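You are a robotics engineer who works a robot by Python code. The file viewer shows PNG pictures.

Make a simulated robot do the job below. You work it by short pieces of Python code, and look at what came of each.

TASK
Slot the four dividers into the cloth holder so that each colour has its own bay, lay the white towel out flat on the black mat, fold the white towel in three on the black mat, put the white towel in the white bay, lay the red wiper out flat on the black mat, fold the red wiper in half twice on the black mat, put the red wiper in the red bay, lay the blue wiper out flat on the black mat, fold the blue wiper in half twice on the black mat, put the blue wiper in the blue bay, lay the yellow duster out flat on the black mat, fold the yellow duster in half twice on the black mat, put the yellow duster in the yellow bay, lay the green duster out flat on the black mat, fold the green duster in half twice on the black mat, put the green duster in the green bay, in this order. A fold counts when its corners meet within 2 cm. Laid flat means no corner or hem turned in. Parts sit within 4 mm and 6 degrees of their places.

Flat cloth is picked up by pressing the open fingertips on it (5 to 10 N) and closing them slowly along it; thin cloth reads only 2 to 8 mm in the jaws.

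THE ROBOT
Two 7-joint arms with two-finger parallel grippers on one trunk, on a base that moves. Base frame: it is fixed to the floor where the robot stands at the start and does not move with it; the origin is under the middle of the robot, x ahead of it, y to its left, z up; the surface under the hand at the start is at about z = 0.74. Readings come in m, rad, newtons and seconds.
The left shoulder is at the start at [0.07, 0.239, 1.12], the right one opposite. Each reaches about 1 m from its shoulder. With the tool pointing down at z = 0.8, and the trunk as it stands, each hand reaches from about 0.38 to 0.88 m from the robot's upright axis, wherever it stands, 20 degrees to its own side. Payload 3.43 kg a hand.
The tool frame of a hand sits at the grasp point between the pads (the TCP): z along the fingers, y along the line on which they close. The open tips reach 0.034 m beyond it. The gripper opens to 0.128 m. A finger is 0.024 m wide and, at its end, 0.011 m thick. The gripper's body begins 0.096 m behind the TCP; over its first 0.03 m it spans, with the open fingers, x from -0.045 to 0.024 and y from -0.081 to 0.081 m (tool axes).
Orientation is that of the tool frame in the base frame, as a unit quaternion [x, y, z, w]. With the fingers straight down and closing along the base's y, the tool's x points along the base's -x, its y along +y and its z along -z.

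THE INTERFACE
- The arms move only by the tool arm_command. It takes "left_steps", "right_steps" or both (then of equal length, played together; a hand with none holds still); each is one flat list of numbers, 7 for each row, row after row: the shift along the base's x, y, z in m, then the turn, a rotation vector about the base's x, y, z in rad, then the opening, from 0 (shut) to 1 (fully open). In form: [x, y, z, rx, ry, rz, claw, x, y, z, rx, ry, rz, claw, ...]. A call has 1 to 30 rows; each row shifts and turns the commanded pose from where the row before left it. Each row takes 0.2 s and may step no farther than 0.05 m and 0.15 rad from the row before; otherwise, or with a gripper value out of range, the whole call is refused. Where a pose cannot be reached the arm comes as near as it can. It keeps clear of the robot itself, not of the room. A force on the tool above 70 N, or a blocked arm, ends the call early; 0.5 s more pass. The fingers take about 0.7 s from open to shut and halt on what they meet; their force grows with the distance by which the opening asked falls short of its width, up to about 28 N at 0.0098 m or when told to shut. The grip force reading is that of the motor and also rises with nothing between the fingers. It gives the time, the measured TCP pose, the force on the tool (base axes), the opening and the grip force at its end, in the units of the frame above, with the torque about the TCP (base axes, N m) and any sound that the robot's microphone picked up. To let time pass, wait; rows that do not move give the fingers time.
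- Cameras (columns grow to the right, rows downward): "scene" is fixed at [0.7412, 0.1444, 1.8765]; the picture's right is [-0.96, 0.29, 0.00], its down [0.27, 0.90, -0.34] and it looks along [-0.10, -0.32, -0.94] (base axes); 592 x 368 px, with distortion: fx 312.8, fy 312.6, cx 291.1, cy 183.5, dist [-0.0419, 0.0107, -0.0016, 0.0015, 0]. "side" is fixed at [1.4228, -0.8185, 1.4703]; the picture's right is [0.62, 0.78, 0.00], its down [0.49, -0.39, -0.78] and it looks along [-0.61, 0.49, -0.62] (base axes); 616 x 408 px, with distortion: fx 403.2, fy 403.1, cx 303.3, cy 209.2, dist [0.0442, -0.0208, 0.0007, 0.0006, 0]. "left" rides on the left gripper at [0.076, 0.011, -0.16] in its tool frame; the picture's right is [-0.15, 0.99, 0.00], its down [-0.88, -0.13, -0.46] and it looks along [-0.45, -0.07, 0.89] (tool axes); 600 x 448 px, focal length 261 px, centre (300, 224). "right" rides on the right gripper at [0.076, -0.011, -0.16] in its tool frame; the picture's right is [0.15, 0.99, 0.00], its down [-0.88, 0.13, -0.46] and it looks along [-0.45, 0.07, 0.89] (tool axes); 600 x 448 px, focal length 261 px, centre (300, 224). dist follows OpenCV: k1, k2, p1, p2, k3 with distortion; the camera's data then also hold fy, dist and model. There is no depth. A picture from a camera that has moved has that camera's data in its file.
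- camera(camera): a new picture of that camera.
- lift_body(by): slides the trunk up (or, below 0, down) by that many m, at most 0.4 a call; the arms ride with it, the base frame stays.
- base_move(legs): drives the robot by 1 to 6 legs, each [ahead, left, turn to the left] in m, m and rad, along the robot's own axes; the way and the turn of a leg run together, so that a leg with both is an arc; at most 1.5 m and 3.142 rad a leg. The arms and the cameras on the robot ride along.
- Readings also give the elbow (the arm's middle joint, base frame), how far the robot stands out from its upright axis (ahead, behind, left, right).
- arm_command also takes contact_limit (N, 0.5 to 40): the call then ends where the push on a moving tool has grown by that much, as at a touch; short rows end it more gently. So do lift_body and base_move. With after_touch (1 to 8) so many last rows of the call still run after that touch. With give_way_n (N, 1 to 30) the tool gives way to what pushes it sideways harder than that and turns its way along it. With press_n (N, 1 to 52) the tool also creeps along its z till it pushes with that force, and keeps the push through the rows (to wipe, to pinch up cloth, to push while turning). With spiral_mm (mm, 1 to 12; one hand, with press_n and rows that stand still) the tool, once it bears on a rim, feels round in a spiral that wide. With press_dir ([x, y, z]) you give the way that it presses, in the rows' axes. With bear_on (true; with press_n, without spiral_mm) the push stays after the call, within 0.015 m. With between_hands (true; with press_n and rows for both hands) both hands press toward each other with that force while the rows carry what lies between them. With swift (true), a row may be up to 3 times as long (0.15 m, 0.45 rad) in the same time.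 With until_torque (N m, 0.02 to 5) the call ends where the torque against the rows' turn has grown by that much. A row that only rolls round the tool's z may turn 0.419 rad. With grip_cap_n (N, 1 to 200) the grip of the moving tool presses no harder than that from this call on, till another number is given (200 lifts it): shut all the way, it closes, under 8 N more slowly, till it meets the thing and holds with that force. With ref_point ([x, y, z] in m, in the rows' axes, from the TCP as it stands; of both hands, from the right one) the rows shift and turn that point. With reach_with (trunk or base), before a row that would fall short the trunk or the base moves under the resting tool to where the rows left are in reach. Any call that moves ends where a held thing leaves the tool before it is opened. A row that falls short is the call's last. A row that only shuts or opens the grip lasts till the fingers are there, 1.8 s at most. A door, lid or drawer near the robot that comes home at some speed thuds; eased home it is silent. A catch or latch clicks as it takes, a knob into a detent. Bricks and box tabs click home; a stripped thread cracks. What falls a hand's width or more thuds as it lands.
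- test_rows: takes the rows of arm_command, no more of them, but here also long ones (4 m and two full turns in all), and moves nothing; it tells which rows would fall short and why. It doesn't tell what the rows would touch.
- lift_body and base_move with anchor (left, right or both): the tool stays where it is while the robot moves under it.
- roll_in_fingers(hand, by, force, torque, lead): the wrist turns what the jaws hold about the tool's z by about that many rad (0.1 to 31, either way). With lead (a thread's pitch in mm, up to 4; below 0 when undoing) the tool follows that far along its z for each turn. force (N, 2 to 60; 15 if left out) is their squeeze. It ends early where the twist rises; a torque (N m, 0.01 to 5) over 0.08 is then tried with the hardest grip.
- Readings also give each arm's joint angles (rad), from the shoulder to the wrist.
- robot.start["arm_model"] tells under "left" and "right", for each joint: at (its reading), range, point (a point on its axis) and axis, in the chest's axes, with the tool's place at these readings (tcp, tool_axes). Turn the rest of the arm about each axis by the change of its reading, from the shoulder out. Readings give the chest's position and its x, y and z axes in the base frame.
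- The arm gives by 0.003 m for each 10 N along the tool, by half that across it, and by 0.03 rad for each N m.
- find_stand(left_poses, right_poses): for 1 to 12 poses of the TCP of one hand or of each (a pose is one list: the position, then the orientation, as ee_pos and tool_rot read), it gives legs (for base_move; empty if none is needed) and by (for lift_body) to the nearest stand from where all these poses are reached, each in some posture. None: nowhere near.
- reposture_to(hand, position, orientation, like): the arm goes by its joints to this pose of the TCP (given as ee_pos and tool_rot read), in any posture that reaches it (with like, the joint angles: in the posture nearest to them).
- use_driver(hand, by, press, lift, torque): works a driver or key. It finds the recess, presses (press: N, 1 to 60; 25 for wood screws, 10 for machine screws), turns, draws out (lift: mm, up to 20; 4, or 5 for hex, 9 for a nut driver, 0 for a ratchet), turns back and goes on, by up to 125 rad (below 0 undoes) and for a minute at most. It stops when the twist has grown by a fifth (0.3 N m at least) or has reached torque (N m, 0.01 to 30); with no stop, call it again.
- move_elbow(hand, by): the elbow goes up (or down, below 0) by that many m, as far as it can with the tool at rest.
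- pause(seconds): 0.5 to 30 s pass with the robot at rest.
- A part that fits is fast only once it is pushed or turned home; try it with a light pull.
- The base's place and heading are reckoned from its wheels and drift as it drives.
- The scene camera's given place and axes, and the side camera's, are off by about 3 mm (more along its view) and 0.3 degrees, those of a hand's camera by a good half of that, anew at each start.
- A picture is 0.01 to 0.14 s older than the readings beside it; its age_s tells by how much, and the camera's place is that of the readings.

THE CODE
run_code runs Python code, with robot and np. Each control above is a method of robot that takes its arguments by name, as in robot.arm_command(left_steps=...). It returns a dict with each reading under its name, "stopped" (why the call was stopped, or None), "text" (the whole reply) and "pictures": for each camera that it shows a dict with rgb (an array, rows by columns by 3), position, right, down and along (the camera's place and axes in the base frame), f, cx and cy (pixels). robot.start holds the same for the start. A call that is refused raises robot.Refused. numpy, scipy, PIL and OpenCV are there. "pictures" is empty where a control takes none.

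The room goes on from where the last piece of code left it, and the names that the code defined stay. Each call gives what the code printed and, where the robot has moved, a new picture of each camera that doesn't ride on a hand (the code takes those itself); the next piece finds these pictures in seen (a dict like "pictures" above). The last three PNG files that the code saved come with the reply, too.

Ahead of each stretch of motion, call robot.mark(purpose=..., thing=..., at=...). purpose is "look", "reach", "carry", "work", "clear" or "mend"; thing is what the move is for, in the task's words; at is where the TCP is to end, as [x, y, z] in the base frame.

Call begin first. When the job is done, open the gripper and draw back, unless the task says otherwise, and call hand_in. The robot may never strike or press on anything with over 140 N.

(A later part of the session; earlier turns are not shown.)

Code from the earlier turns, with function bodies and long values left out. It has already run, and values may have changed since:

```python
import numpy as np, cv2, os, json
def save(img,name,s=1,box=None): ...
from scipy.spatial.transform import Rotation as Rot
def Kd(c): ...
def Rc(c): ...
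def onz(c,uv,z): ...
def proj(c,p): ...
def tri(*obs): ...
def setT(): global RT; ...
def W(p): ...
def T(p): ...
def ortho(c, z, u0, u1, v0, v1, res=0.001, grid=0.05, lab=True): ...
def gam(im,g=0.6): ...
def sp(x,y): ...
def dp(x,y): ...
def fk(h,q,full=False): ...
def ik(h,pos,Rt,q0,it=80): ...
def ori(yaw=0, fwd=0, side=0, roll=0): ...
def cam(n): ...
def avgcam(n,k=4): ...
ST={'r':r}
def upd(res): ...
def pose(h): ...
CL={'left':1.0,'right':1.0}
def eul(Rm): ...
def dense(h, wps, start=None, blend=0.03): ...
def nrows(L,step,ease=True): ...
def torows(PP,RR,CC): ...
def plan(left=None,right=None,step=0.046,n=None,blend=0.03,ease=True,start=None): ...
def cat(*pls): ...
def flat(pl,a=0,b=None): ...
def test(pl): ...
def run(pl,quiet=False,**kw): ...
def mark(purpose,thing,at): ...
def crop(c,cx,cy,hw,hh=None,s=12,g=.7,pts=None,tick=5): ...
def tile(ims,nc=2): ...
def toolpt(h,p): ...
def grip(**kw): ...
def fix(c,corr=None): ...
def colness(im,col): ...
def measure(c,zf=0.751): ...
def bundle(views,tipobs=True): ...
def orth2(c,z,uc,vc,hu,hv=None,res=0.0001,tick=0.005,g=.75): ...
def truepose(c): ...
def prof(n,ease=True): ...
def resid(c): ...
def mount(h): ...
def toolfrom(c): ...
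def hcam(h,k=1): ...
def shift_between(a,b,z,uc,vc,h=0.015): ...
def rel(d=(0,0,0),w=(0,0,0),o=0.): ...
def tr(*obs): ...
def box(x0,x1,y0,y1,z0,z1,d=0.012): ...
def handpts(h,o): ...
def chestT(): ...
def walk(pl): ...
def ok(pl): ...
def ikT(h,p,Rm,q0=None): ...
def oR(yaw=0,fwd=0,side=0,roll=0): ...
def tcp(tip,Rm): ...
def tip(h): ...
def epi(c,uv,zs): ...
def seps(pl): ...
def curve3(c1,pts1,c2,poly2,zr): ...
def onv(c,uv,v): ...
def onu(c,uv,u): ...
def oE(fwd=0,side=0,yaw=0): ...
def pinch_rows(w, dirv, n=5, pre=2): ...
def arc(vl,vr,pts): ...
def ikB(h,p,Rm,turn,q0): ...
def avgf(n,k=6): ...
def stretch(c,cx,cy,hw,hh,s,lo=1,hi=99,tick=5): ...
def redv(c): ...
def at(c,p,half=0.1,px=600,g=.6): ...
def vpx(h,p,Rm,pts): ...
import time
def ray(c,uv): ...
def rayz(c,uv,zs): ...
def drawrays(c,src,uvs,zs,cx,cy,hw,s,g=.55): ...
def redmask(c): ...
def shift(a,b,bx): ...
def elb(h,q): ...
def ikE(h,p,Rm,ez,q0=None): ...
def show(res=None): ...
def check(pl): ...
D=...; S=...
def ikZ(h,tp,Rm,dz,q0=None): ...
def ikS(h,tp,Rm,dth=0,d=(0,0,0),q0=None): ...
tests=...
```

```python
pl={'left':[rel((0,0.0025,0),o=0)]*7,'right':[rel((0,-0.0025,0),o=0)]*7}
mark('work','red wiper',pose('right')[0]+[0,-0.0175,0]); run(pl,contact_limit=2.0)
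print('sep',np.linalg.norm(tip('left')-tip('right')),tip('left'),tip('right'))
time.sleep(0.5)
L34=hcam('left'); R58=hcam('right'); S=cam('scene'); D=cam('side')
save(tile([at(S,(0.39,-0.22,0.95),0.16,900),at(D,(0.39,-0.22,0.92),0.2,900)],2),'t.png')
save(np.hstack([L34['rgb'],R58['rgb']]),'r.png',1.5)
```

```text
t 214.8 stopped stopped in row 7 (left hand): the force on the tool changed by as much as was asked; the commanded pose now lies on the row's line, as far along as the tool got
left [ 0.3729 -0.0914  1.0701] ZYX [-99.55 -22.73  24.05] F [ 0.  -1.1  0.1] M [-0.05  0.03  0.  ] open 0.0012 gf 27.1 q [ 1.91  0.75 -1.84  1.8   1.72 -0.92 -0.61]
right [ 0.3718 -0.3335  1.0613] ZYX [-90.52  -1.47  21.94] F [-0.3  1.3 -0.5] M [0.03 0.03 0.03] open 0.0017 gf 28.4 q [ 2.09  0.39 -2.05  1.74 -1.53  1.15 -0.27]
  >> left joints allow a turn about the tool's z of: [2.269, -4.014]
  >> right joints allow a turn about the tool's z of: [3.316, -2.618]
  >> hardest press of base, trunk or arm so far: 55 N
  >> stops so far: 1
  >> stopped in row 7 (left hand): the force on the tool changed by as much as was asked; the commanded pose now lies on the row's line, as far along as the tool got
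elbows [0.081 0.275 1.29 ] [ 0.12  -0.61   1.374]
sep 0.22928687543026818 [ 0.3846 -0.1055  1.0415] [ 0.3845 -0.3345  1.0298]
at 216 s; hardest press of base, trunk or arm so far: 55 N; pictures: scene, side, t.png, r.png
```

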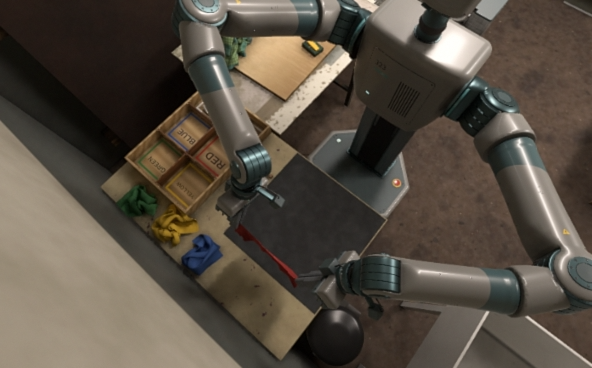

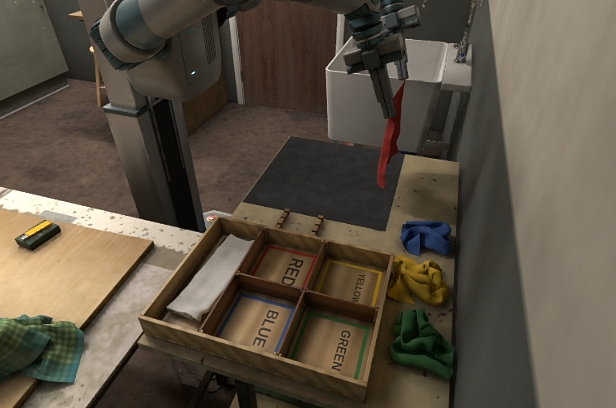

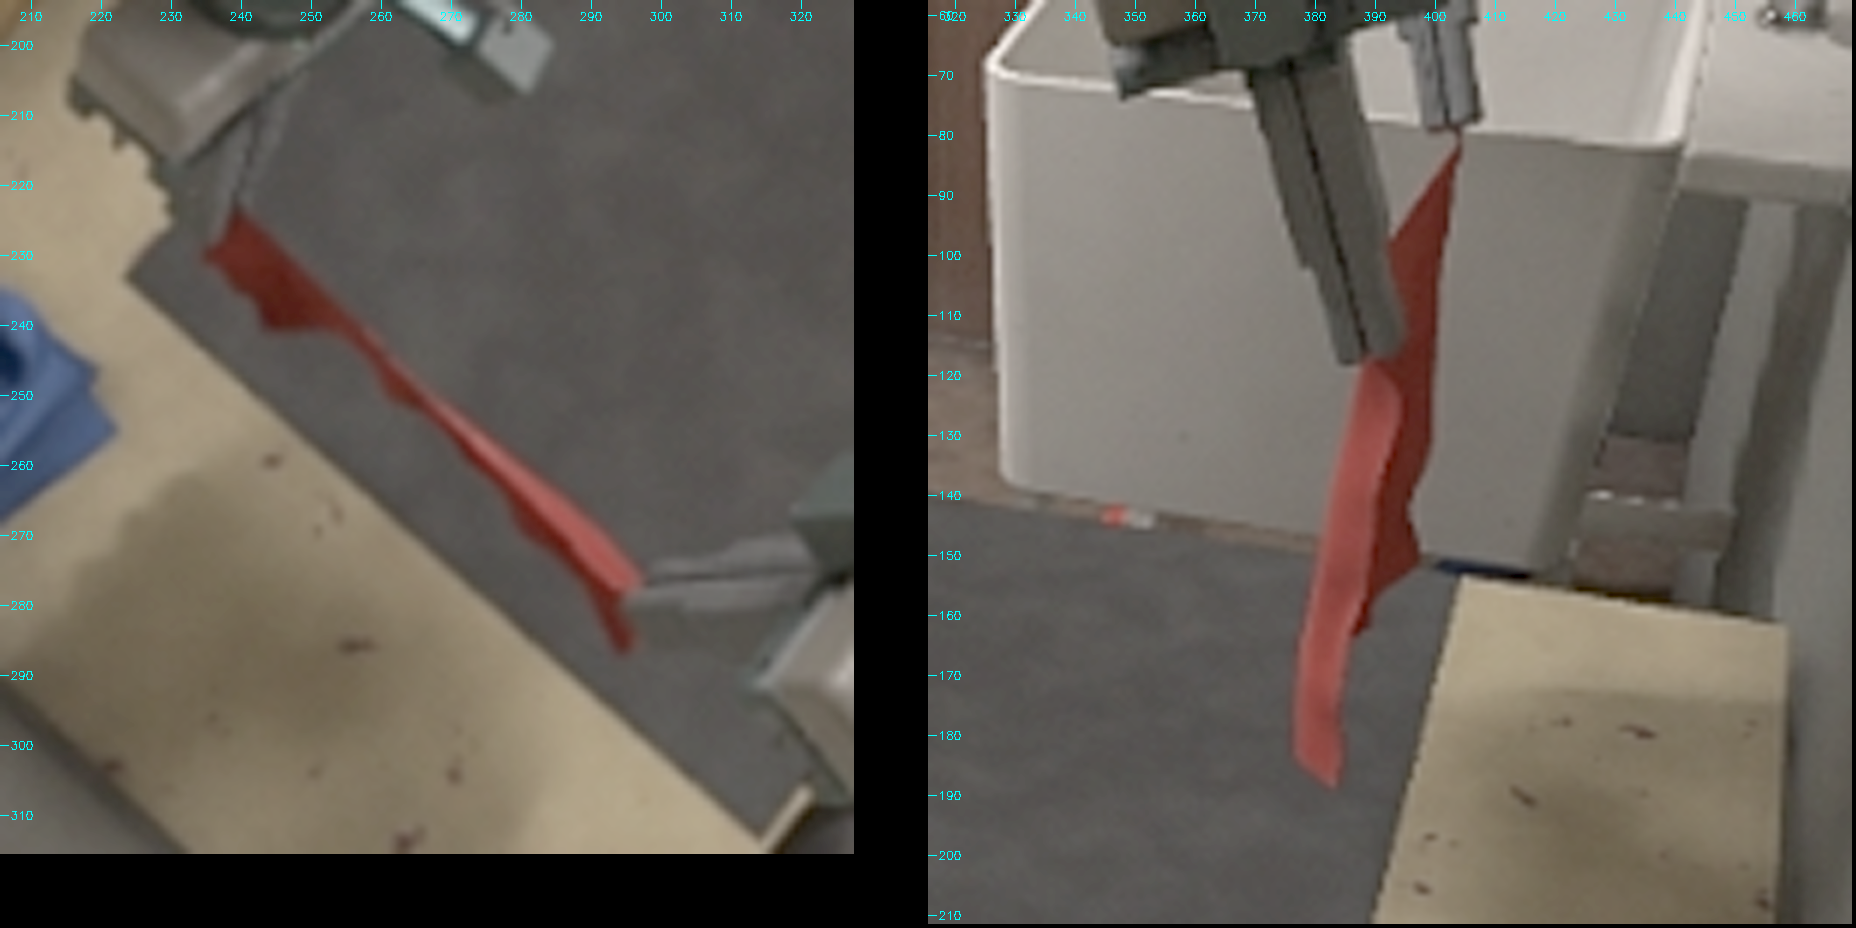

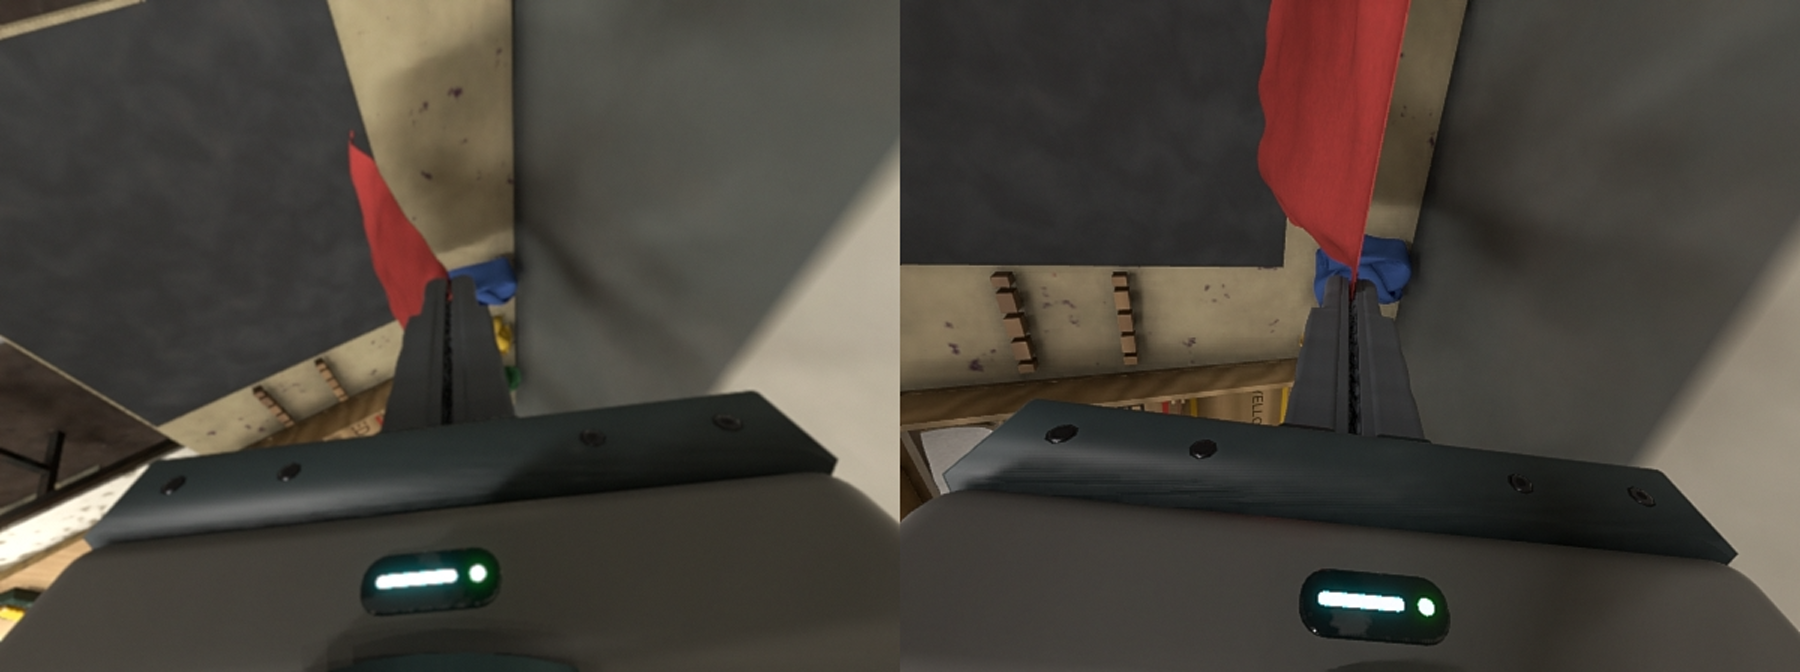

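```python
EX={'left':np.array([-0.006,0,0.034]),'right':np.array([0.012,0,0.016])}
ex={h:pose(h)[0]+pose(h)[1]@EX[h] for h in EX}; print(ex, np.linalg.norm(ex['left']-ex['right']))
sepx=np.linalg.norm(ex['left']-ex['right'])-0.002
vc=-0.215
def lay(pts,sl,sr):
    out={}
    for h,sg,sd in (('left',1,sl),('right',-1,sr)):
        w=[]
        for (u,z,f),s_ in zip(pts,sd):
            Rm=oE(f,s_); dz=0.003 if h=='right' else -0.003
            w.append((np.array([u,vc+sg*sepx/2,z+dz])-Rm@EX[h],Rm,0))
        out[h]=w
    return out
pts=[(0.382,1.0,20),(0.36,0.972,20),(0.25,0.865,22),(0.18,0.795,25),(0.133,0.769,26)]
wp=lay(pts,[-24]*5,[-14,-20,-22,-22,-22])
pl=plan(**wp,step=0.026,blend=0.03)
ok(pl); w=walk(pl)
print(np.round([np.linalg.norm((a[0]+a[1]@EX['left'])-(b[0]+b[1]@EX['right'])) for a,b in zip(w['left'],w['right'])],3))
print([w[h][-1][0]+0.034*w[h][-1][1][:,2] for h in w])
```

```text
{'left': array([ 0.3836, -0.1109,  1.0438]), 'right': array([ 0.3779, -0.322 ,  1.0462])} 0.2111375037825672
hands apart (0.074, 18) max u {'left': 0.423, 'right': 0.421} body z {'left': 0.823, 'right': 0.823} finger z {'left': 0.753, 'right': 0.75}
 | left elbow z>=1.09 margin (0.06, 4) q [ 1.27  0.92 -2.    2.45  0.36 -0.98  0.24] | right elbow z>=1.22 margin (0.18, 3) q [ 1.71 -0.07 -2.39  2.21 -2.03  1.43  0.91]
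rows 18 | every row is in reach
[0.211 0.211 0.211 0.211 0.211 0.211 0.21  0.21  0.21  0.21  0.21  0.21  0.21  0.209 0.209 0.209 0.209 0.209 0.209]
[array([ 0.1341, -0.1049,  0.7638]), array([ 0.1383, -0.3374,  0.761 ])]
at 216 s; hardest press of base, trunk or arm so far: 55 N; pictures: scene, side
```

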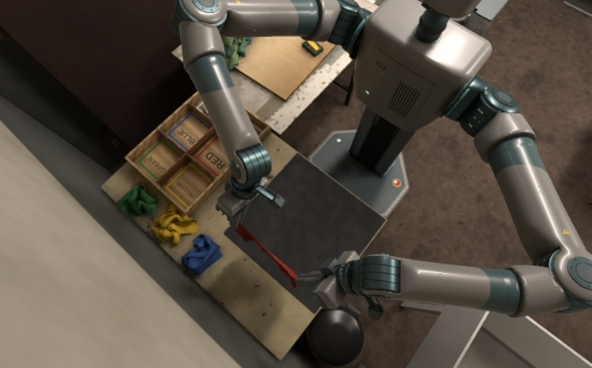

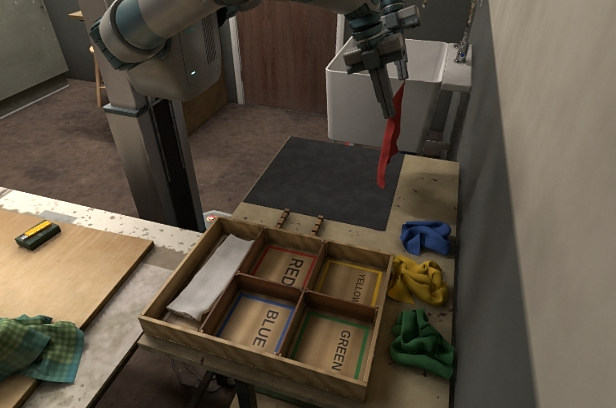

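```python
pts=[(0.395,1.018,20),(0.36,0.972,20),(0.25,0.865,22),(0.18,0.795,25),(0.133,0.769,26)]
wp=lay(pts,[-24]*5,[-12,-20,-22,-22,-22])
pl=plan(**wp,step=0.026,blend=0.03)
if ok(pl):
    mark('work','red wiper',wp['right'][-1][0]); run(pl)
    L35=hcam('left'); R59=hcam('right'); S=avgcam('scene',3); D=avgcam('side',3)
    save(tile([at(S,(0.26,-0.22,0.75),0.17,900),at(D,(0.26,-0.22,0.75),0.17,900)],2),'t.png')
    save(np.hstack([L35['rgb'],R59['rgb']]),'r.png',1.5)
```

```text
hands apart (0.074, 19) max u {'left': 0.431, 'right': 0.431} body z {'left': 0.823, 'right': 0.823} finger z {'left': 0.753, 'right': 0.75}
 | left elbow z>=1.09 margin (0.06, 4) q [ 1.27  0.92 -2.    2.45  0.36 -0.98  0.24] | right elbow z>=1.22 margin (0.18, 3) q [ 1.71 -0.07 -2.39  2.21 -2.03  1.43  0.91]
rows 19 | every row is in reach
t 219.9 stopped None
left [ 0.1208 -0.0901  0.7924] ZYX [-100.82  -21.24   28.06] F [-0.6 -0.5 -0.2] M [-0.05 -0.02 -0.01] open 0.0012 gf 28.1 q [ 1.24  0.92 -1.98  2.46  0.36 -0.99  0.22]
right [ 0.1244 -0.324   0.7903] ZYX [-99.73 -19.86  27.46] F [-0.6  0.9 -0.1] M [ 0.03 -0.01 -0.02] open 0.0017 gf 27.7 q [ 1.62  0.01 -2.29  2.21 -2.06  1.56  0.84]
  >> left joints allow a turn about the tool's z of: [3.665, -4.538]
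  >> right joints allow a turn about the tool's z of: [2.443, -4.014]
  >> hardest press of base, trunk or arm so far: 55 N
  >> stops so far: 1
elbows [0.024 0.33  1.091] [ 0.187 -0.457  1.188]
at 220 s; hardest press of base, trunk or arm so far: 55 N; pictures: scene, side, t.png, r.png
```

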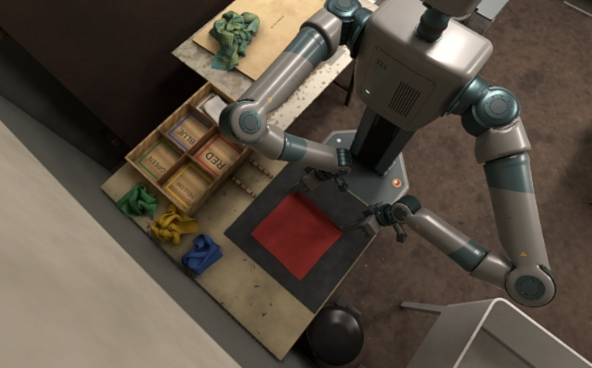

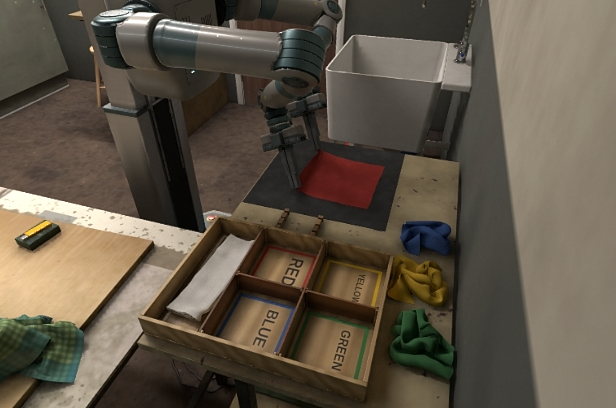

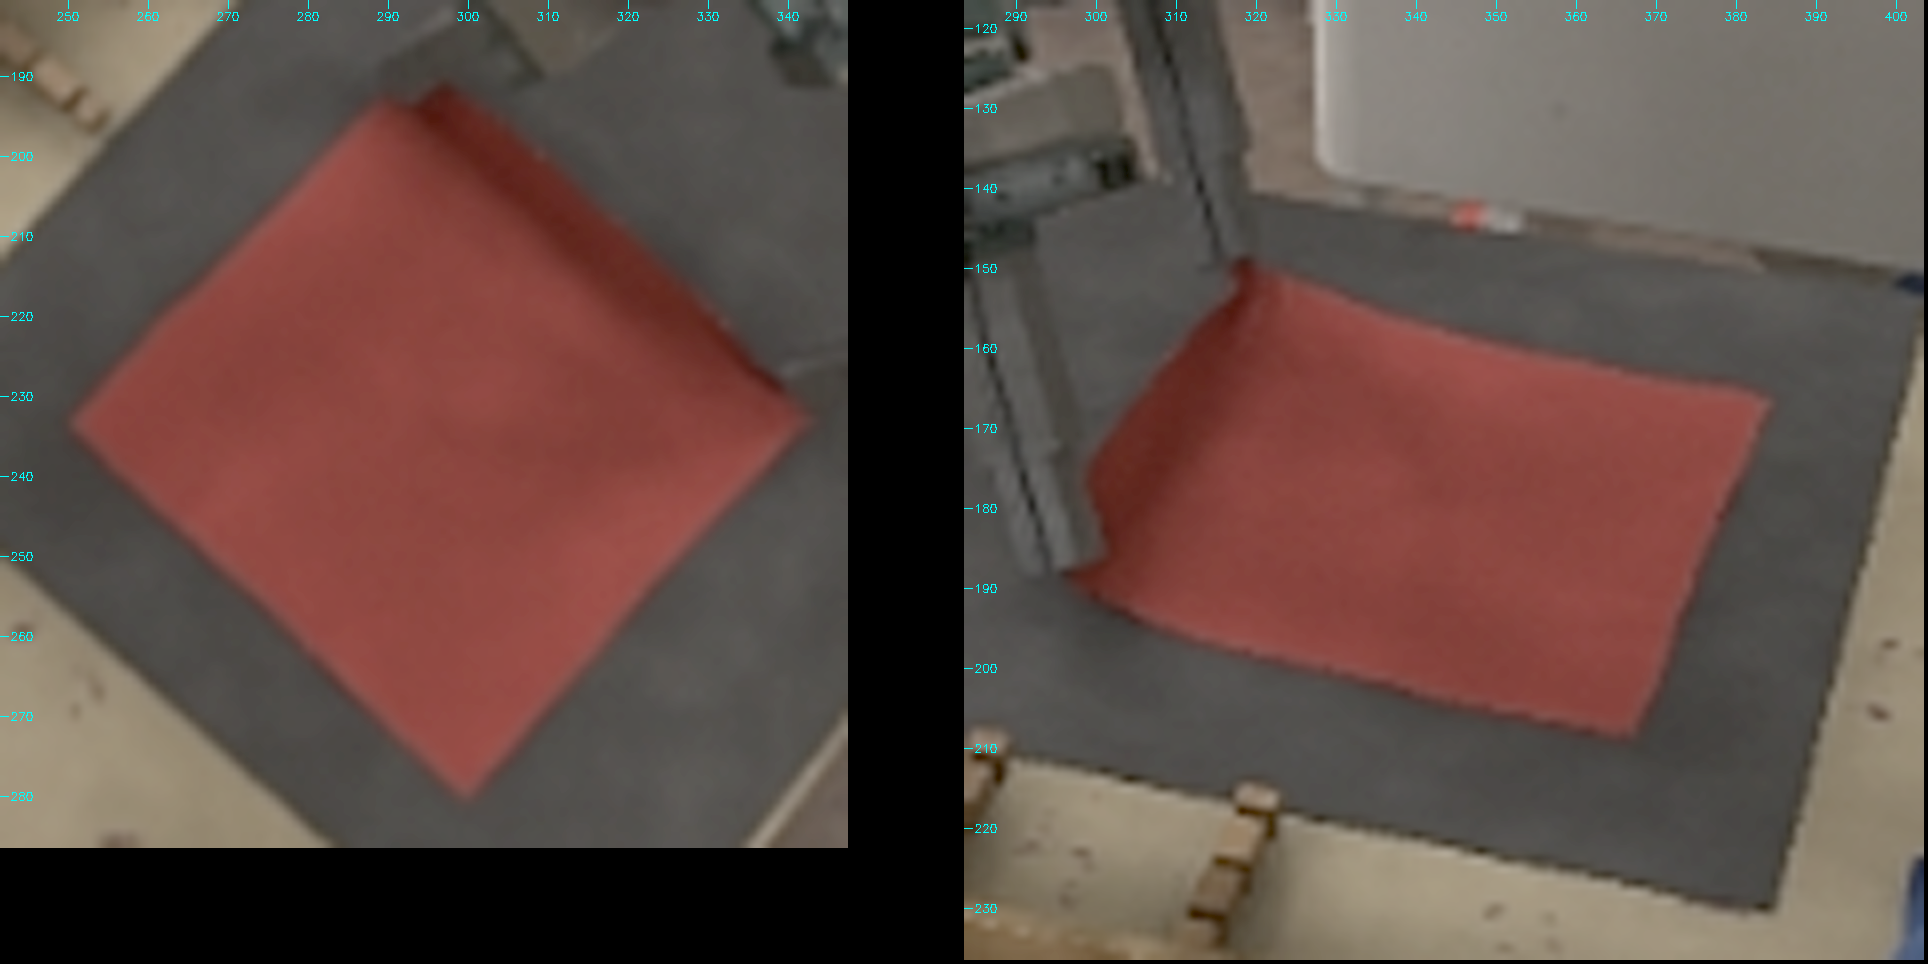

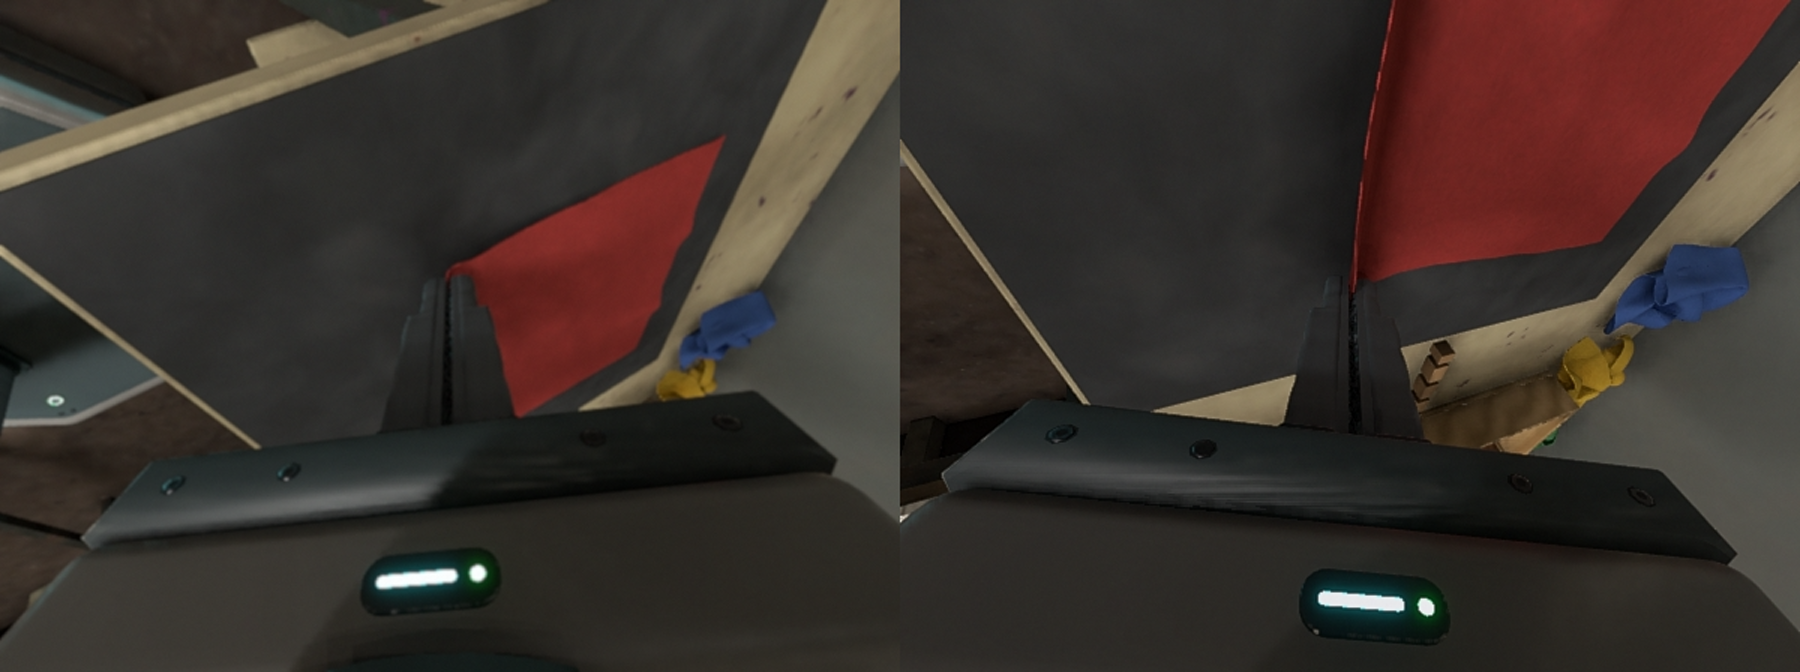

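```python
pl_,Rl=pose('left'); pr_,Rr=pose('right')
wp=dict(left=[(pl_-0.022*Rl[:,2]+[-0.004,0,0],oE(24,-22),0.02),(pl_+[0.005,0.01,0.075],oE(14,-12),0.028)],
        right=[(pr_-0.028*Rr[:,2]+[-0.006,-0.008,0],oE(24,-20),0.02),(pr_+[0.0,0.0,0.08],oE(14,-10),0.028)])
pl=plan(**wp,step=0.03,blend=0.015)
g=grip(left=0.018,right=0.018)
CLs=dict(CL); CL['left']=CL['right']=0.018/0.128; pl=plan(**wp,step=0.03,blend=0.015); CL.update(CLs)
pl=cat(g,pl)
if ok(pl):
    mark('clear','red wiper',wp['right'][-1][0]); run(pl); time.sleep(0.5)
    L36=hcam('left'); R60=hcam('right'); S=avgcam('scene',4); D=avgcam('side',4)
    save(tile([at(S,(0.24,-0.22,0.75),0.17,900),at(D,(0.24,-0.22,0.75),0.17,900)],2),'t.png')
    save(np.hstack([L36['rgb'],R60['rgb']]),'r.png',1.5)
```

```text
hands apart (0.073, 0) max u {'left': 0.185, 'right': 0.183} body z {'left': 0.824, 'right': 0.824} finger z {'left': 0.75, 'right': 0.747}
 | right elbow z>=1.19 margin (0.19, 4) q [ 1.79  0.26 -2.13  2.32 -1.9   1.33  0.55] | left elbow z>=1.09 margin (0.02, 4) q [ 1.69  0.77 -2.09  2.47  0.97 -1.08  0.25]
rows 6 | every row is in reach
t 222.8 stopped None
left [ 0.1265 -0.0792  0.8656] ZYX [-93.02 -11.79  14.06] F [-0.3  0.9 -0.1] M [ 0.01  0.   -0.01] open 0.0273 gf 0.0 q [ 1.57  0.82 -1.95  2.48  0.98 -1.17  0.19]
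right [ 0.1239 -0.324   0.871 ] ZYX [-92.89  -9.35  14.35] F [ 0.1 -0.2 -0.4] M [-0.01  0.01  0.01] open 0.0277 gf 0.0 q [ 1.79  0.26 -2.12  2.33 -1.9   1.34  0.56]
  >> left joints allow a turn about the tool's z of: [3.491, -3.316]
  >> right joints allow a turn about the tool's z of: [2.618, -3.665]
  >> hardest press of base, trunk or arm so far: 55 N
  >> stops so far: 1
elbows [0.077 0.297 1.175] [ 0.174 -0.555  1.266]
at 223 s; hardest press of base, trunk or arm so far: 55 N; pictures: scene, side, t.png, r.png
```

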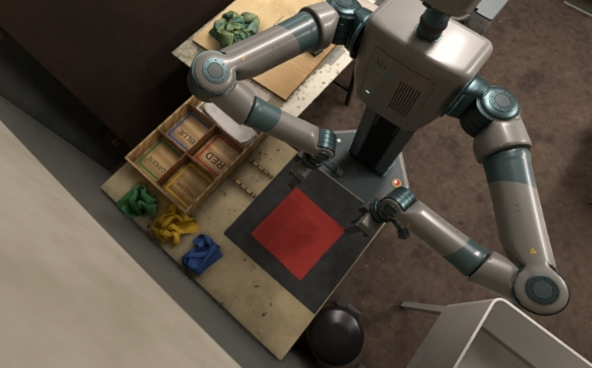

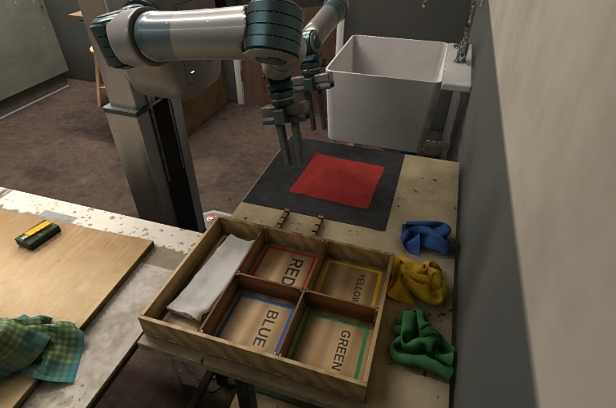

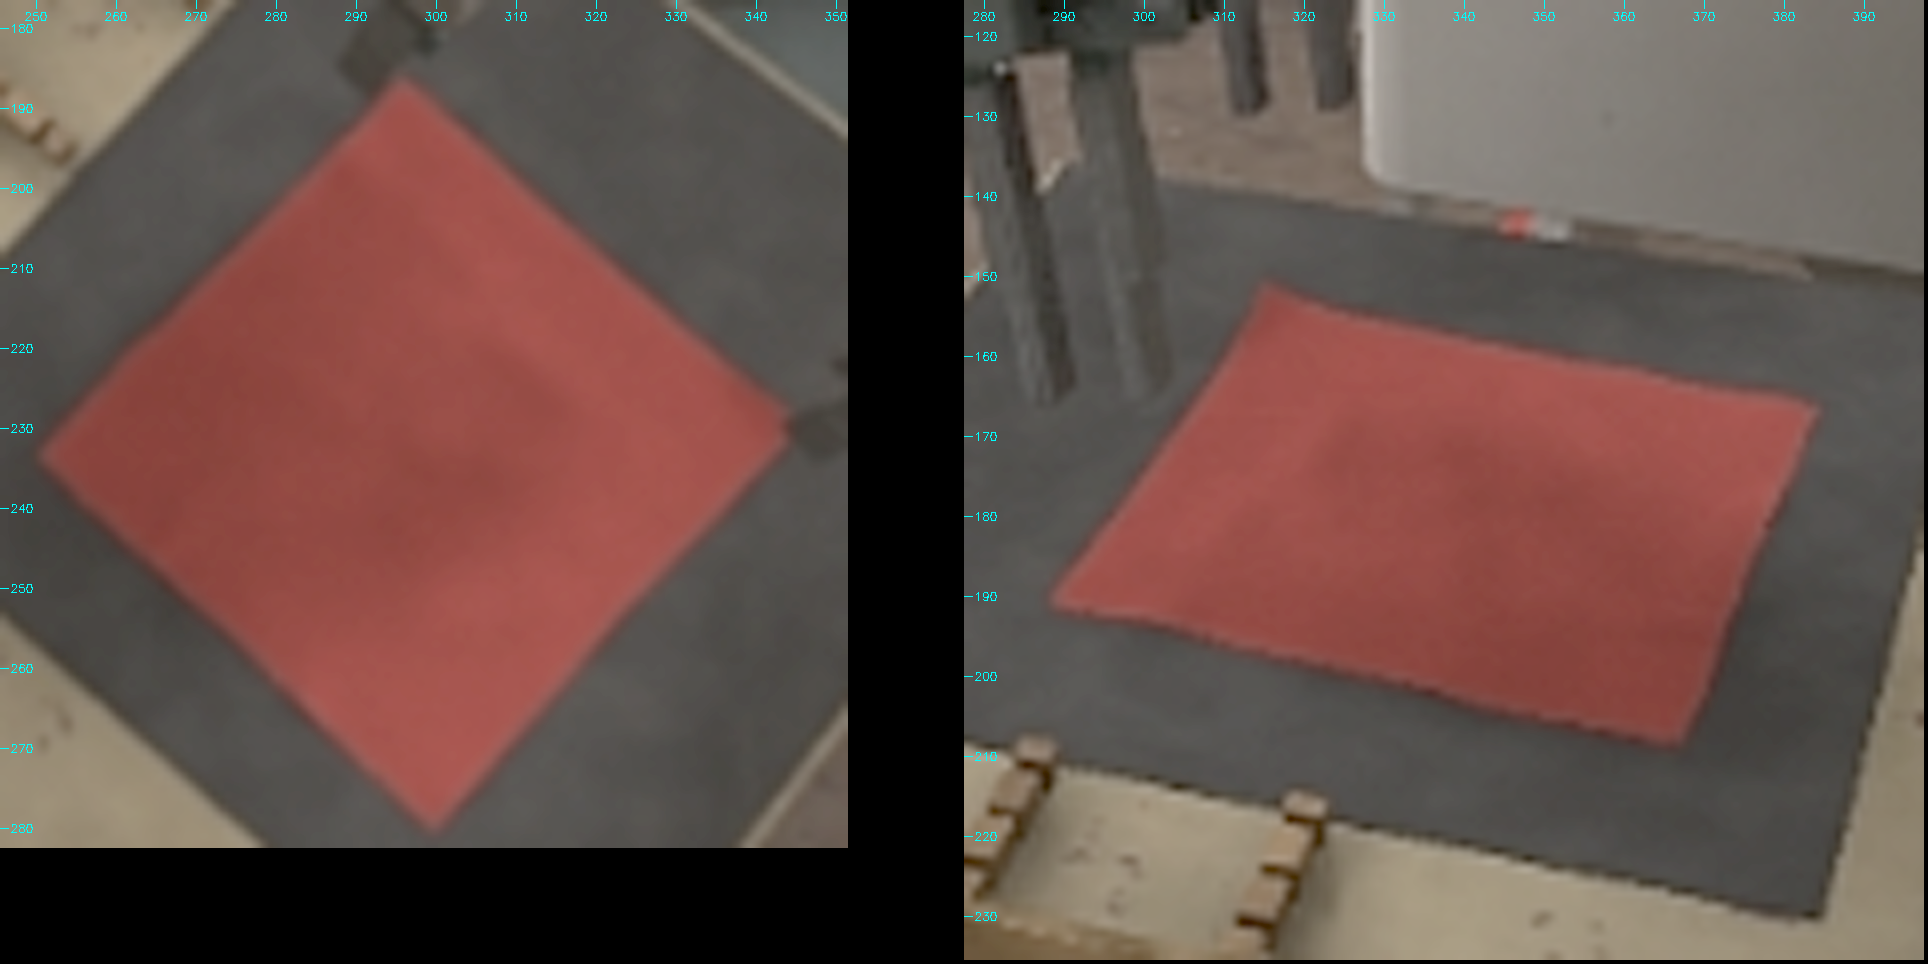

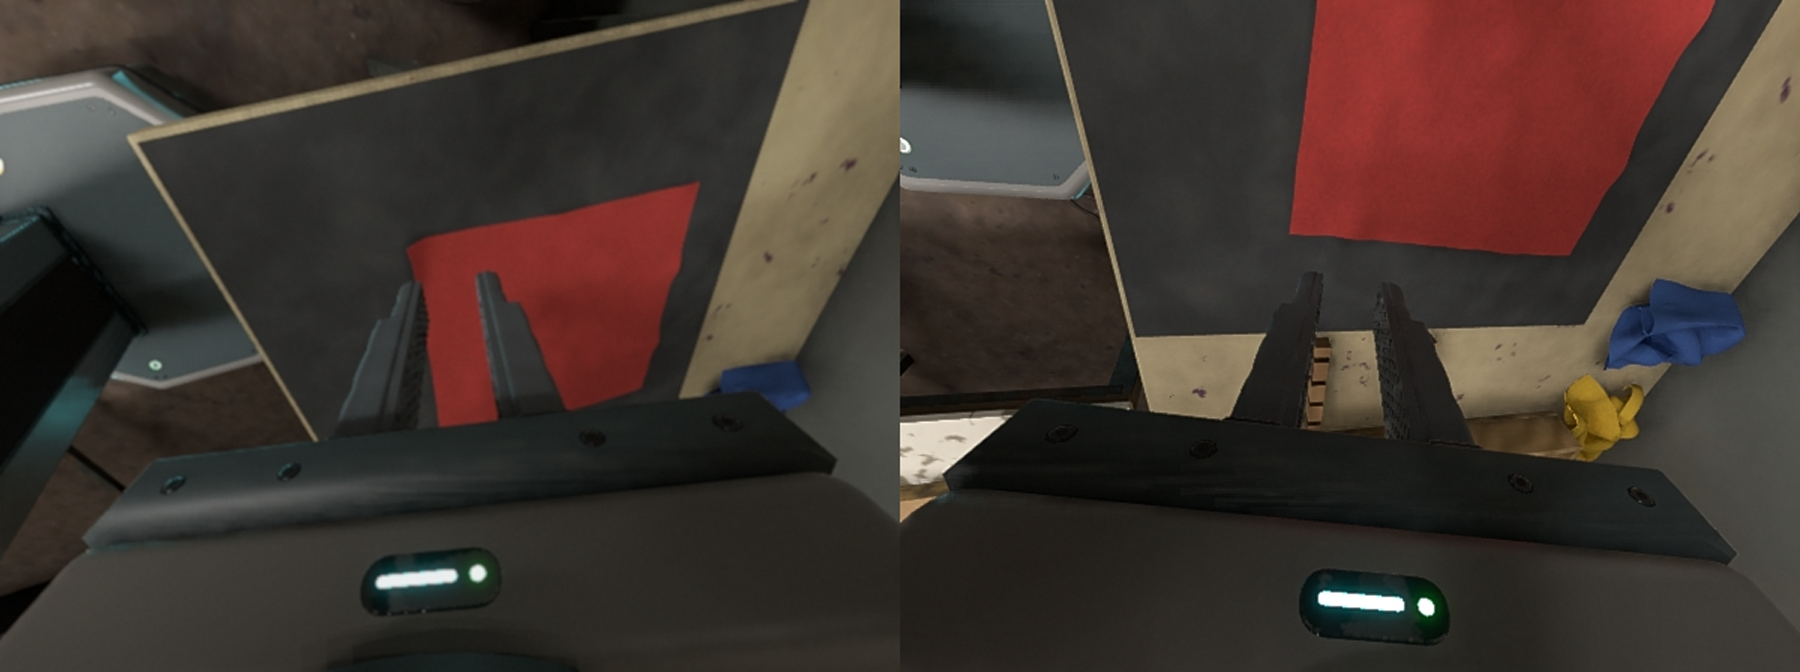

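```python
def colscore(a,col):
    a=a.astype(float); r,g,b=a[...,0],a[...,1],a[...,2]
    return {'red':r-(g+b)/2,'blue':b-(r+g)/2+4,'yellow':(r+g)/2-b,'green':g-(r+b)/2}[col]
def outline(c,col,z=0.747,ub=(0.01,0.42),vb=(-0.42,-0.01),res=0.0005):
    im=ortho(fix(c),z,ub[0],ub[1],vb[0],vb[1],res,None); s=cv2.GaussianBlur(colscore(im,col),(0,0),1)
    hi=np.percentile(s[s>s.max()*.4],40); lo=np.median(s[(s<s.max()*.2)&(im.sum(2)>0)])
    m=(s>(hi+lo)/2).astype(np.uint8); cs,_=cv2.findContours(m,cv2.RETR_EXTERNAL,cv2.CHAIN_APPROX_NONE); k=max(cs,key=cv2.contourArea)[:,0,:]
    return np.c_[ub[1]-k[:,1]*res,vb[1]-k[:,0]*res]
def corners(c,col,z=0.747,**kw):
    o=outline(c,col,z,**kw); return {n:o[np.argmax(o@np.array(d))].round(4) for n,d in dict(NL=(-1,1),NR=(-1,-1),FL=(1,1),FR=(1,-1)).items()}
for n,c in (('S',S),('D',D),('L',L36),('R',R60)): print(n,corners(c,'red'))
print('NL',tr((L36,(271.5,164)),(D,(315.5,150.8))),'NR',tr((R60,(260,155.5)),(D,(288.3,190.8))))
save(tile([crop(L36,280,165,20,s=20),crop(R60,268,150,20,s=20)],2),'t.png')
```

```text
S {'NL': array([ 0.132 , -0.0985]), 'NR': array([ 0.118 , -0.3365]), 'FL': array([ 0.372, -0.108]), 'FR': array([ 0.3595, -0.3465])}
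D {'NL': array([ 0.123 , -0.0875]), 'NR': array([ 0.1135, -0.3385]), 'FL': array([ 0.364 , -0.1095]), 'FR': array([ 0.354 , -0.3485])}
L {'NL': array([ 0.126, -0.094]), 'NR': array([ 0.116, -0.293]), 'FL': array([ 0.363 , -0.1035]), 'FR': array([ 0.352 , -0.3365])}
R {'NL': array([ 0.121 , -0.2085]), 'NR': array([ 0.113, -0.334]), 'FL': array([ 0.367 , -0.1715]), 'FR': array([ 0.3565, -0.343 ])}
NL (array([ 0.124 , -0.0908,  0.752 ]), [1.11, 0.33]) NR (array([ 0.1122, -0.3364,  0.7451]), [1.64, 0.56])
at 223 s; hardest press of base, trunk or arm so far: 55 N; pictures: t.png
```

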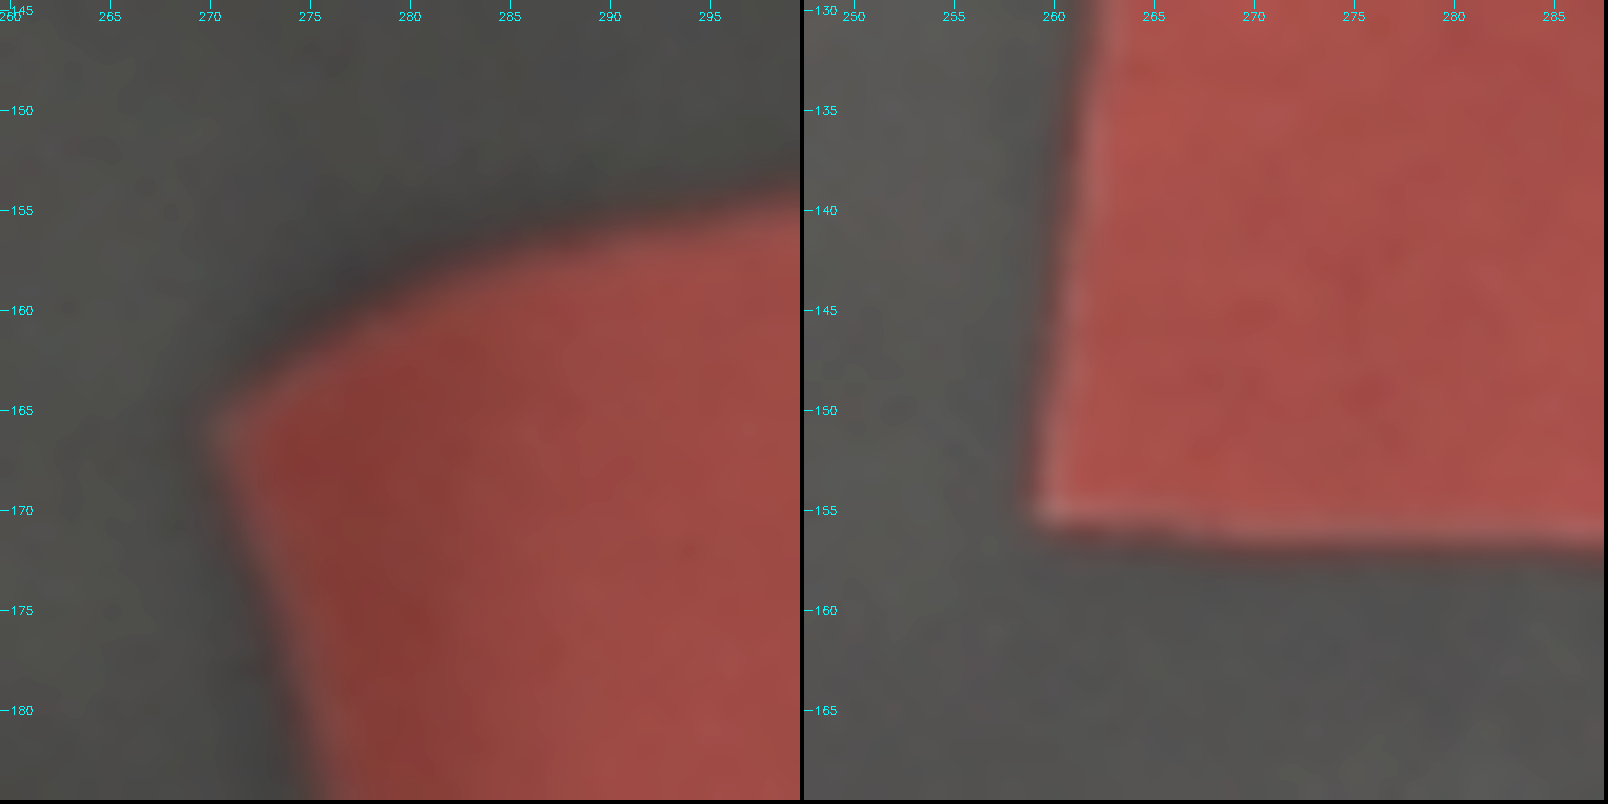

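```python
C=dict(NL=np.array([0.1255,-0.0935]),NR=np.array([0.113,-0.335]),FL=np.array([0.365,-0.104]),FR=np.array([0.356,-0.344]))
yw=-2.7; eu=np.array([np.cos(np.radians(yw)),np.sin(np.radians(yw))]); ev=np.array([-eu[1],eu[0]])
gl=C['NL']+0.008*eu-0.014*ev; gr=C['NR']+0.008*eu+0.014*ev
Rg=oE(4,0,yw)
upd(robot.pause(seconds=0.8))
wp={h:[(tcp((*g_,0.785),Rg),Rg,0.028),(tcp((*g_,0.7485),Rg),Rg,0.028)] for h,g_ in (('left',gl),('right',gr))}
pl=plan(**wp,step=0.028,blend=0.02)
if ok(pl):
    mark('reach','red wiper',wp['right'][-1][0]); run(pl)
    L37=hcam('left'); R61=hcam('right')
    rows=pinch_rows(0.028,(*eu,0))
    run({'left':rows,'right':rows},press_n=6)
    L38=hcam('left'); R62=hcam('right'); D=avgcam('side',3)
    print(tip('left'),tip('right'))
    save(tile([crop(c,300,185,45,s=7,tick=10) for c in (L37,R61,L38,R62)]+[crop(D,305,170,30,s=10,tick=10)],3),'t.png')
```

```text
hands apart (0.06, 6) max u {'left': 0.208, 'right': 0.197} body z {'left': 0.872, 'right': 0.872} finger z {'left': 0.746, 'right': 0.746}
 | left elbow z>=1.14 margin (0.05, 4) q [ 1.48  0.55 -2.02  2.22  1.12 -1.24  0.16] | right elbow z>=1.19 margin (0.19, 4) q [ 1.6   0.38 -2.17  2.2  -1.99  1.11  0.4 ]
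rows 6 | every row is in reach
t 225.2 stopped None
left [ 0.1285 -0.1099  0.7828] ZYX [-92.63   0.08   4.31] F [ 0.  -0.4 -0.5] M [ 0.02 -0.01 -0.05] open 0.0273 gf 0.1 q [ 1.49  0.56 -2.02  2.23  1.11 -1.24  0.18]
right [ 0.1204 -0.3229  0.7822] ZYX [-92.39  -0.2    4.06] F [0.5 0.  0. ] M [ 0.01  0.02 -0.01] open 0.0277 gf 0.1 q [ 1.61  0.38 -2.17  2.21 -2.    1.12  0.41]
  >> left joints allow a turn about the tool's z of: [3.491, -3.316]
  >> right joints allow a turn about the tool's z of: [3.142, -3.665]
  >> hardest press of base, trunk or arm so far: 55 N
  >> stops so far: 1
elbows [0.138 0.206 1.14 ] [ 0.165 -0.609  1.183]
t 232.2 stopped None
left [ 0.141  -0.1099  0.7779] ZYX [-92.69  -0.04   4.11] F [-3.4  1.6  7.7] M [ 0.06  0.08 -0.02] open 0.0015 gf 27.7 q [ 1.48  0.55 -2.02  2.19  1.13 -1.23  0.13]
right [ 0.1309 -0.3242  0.778 ] ZYX [-92.29  -0.25   4.22] F [-2.7 -1.4  4.8] M [-0.03  0.03 -0.02] open 0.007 gf 7.9 q [ 1.6   0.38 -2.17  2.17 -1.99  1.11  0.37]
  >> left joints allow a turn about the tool's z of: [3.316, -3.316]
  >> right joints allow a turn about the tool's z of: [3.142, -3.491]
  >> hardest press of base, trunk or arm so far: 55 N
  >> stops so far: 1
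elbows [0.138 0.203 1.139] [ 0.16  -0.612  1.181]
[ 0.1434 -0.11    0.744 ] [ 0.1334 -0.3245  0.7441]
at 232 s; hardest press of base, trunk or arm so far: 55 N; pictures: scene, side, t.png
```

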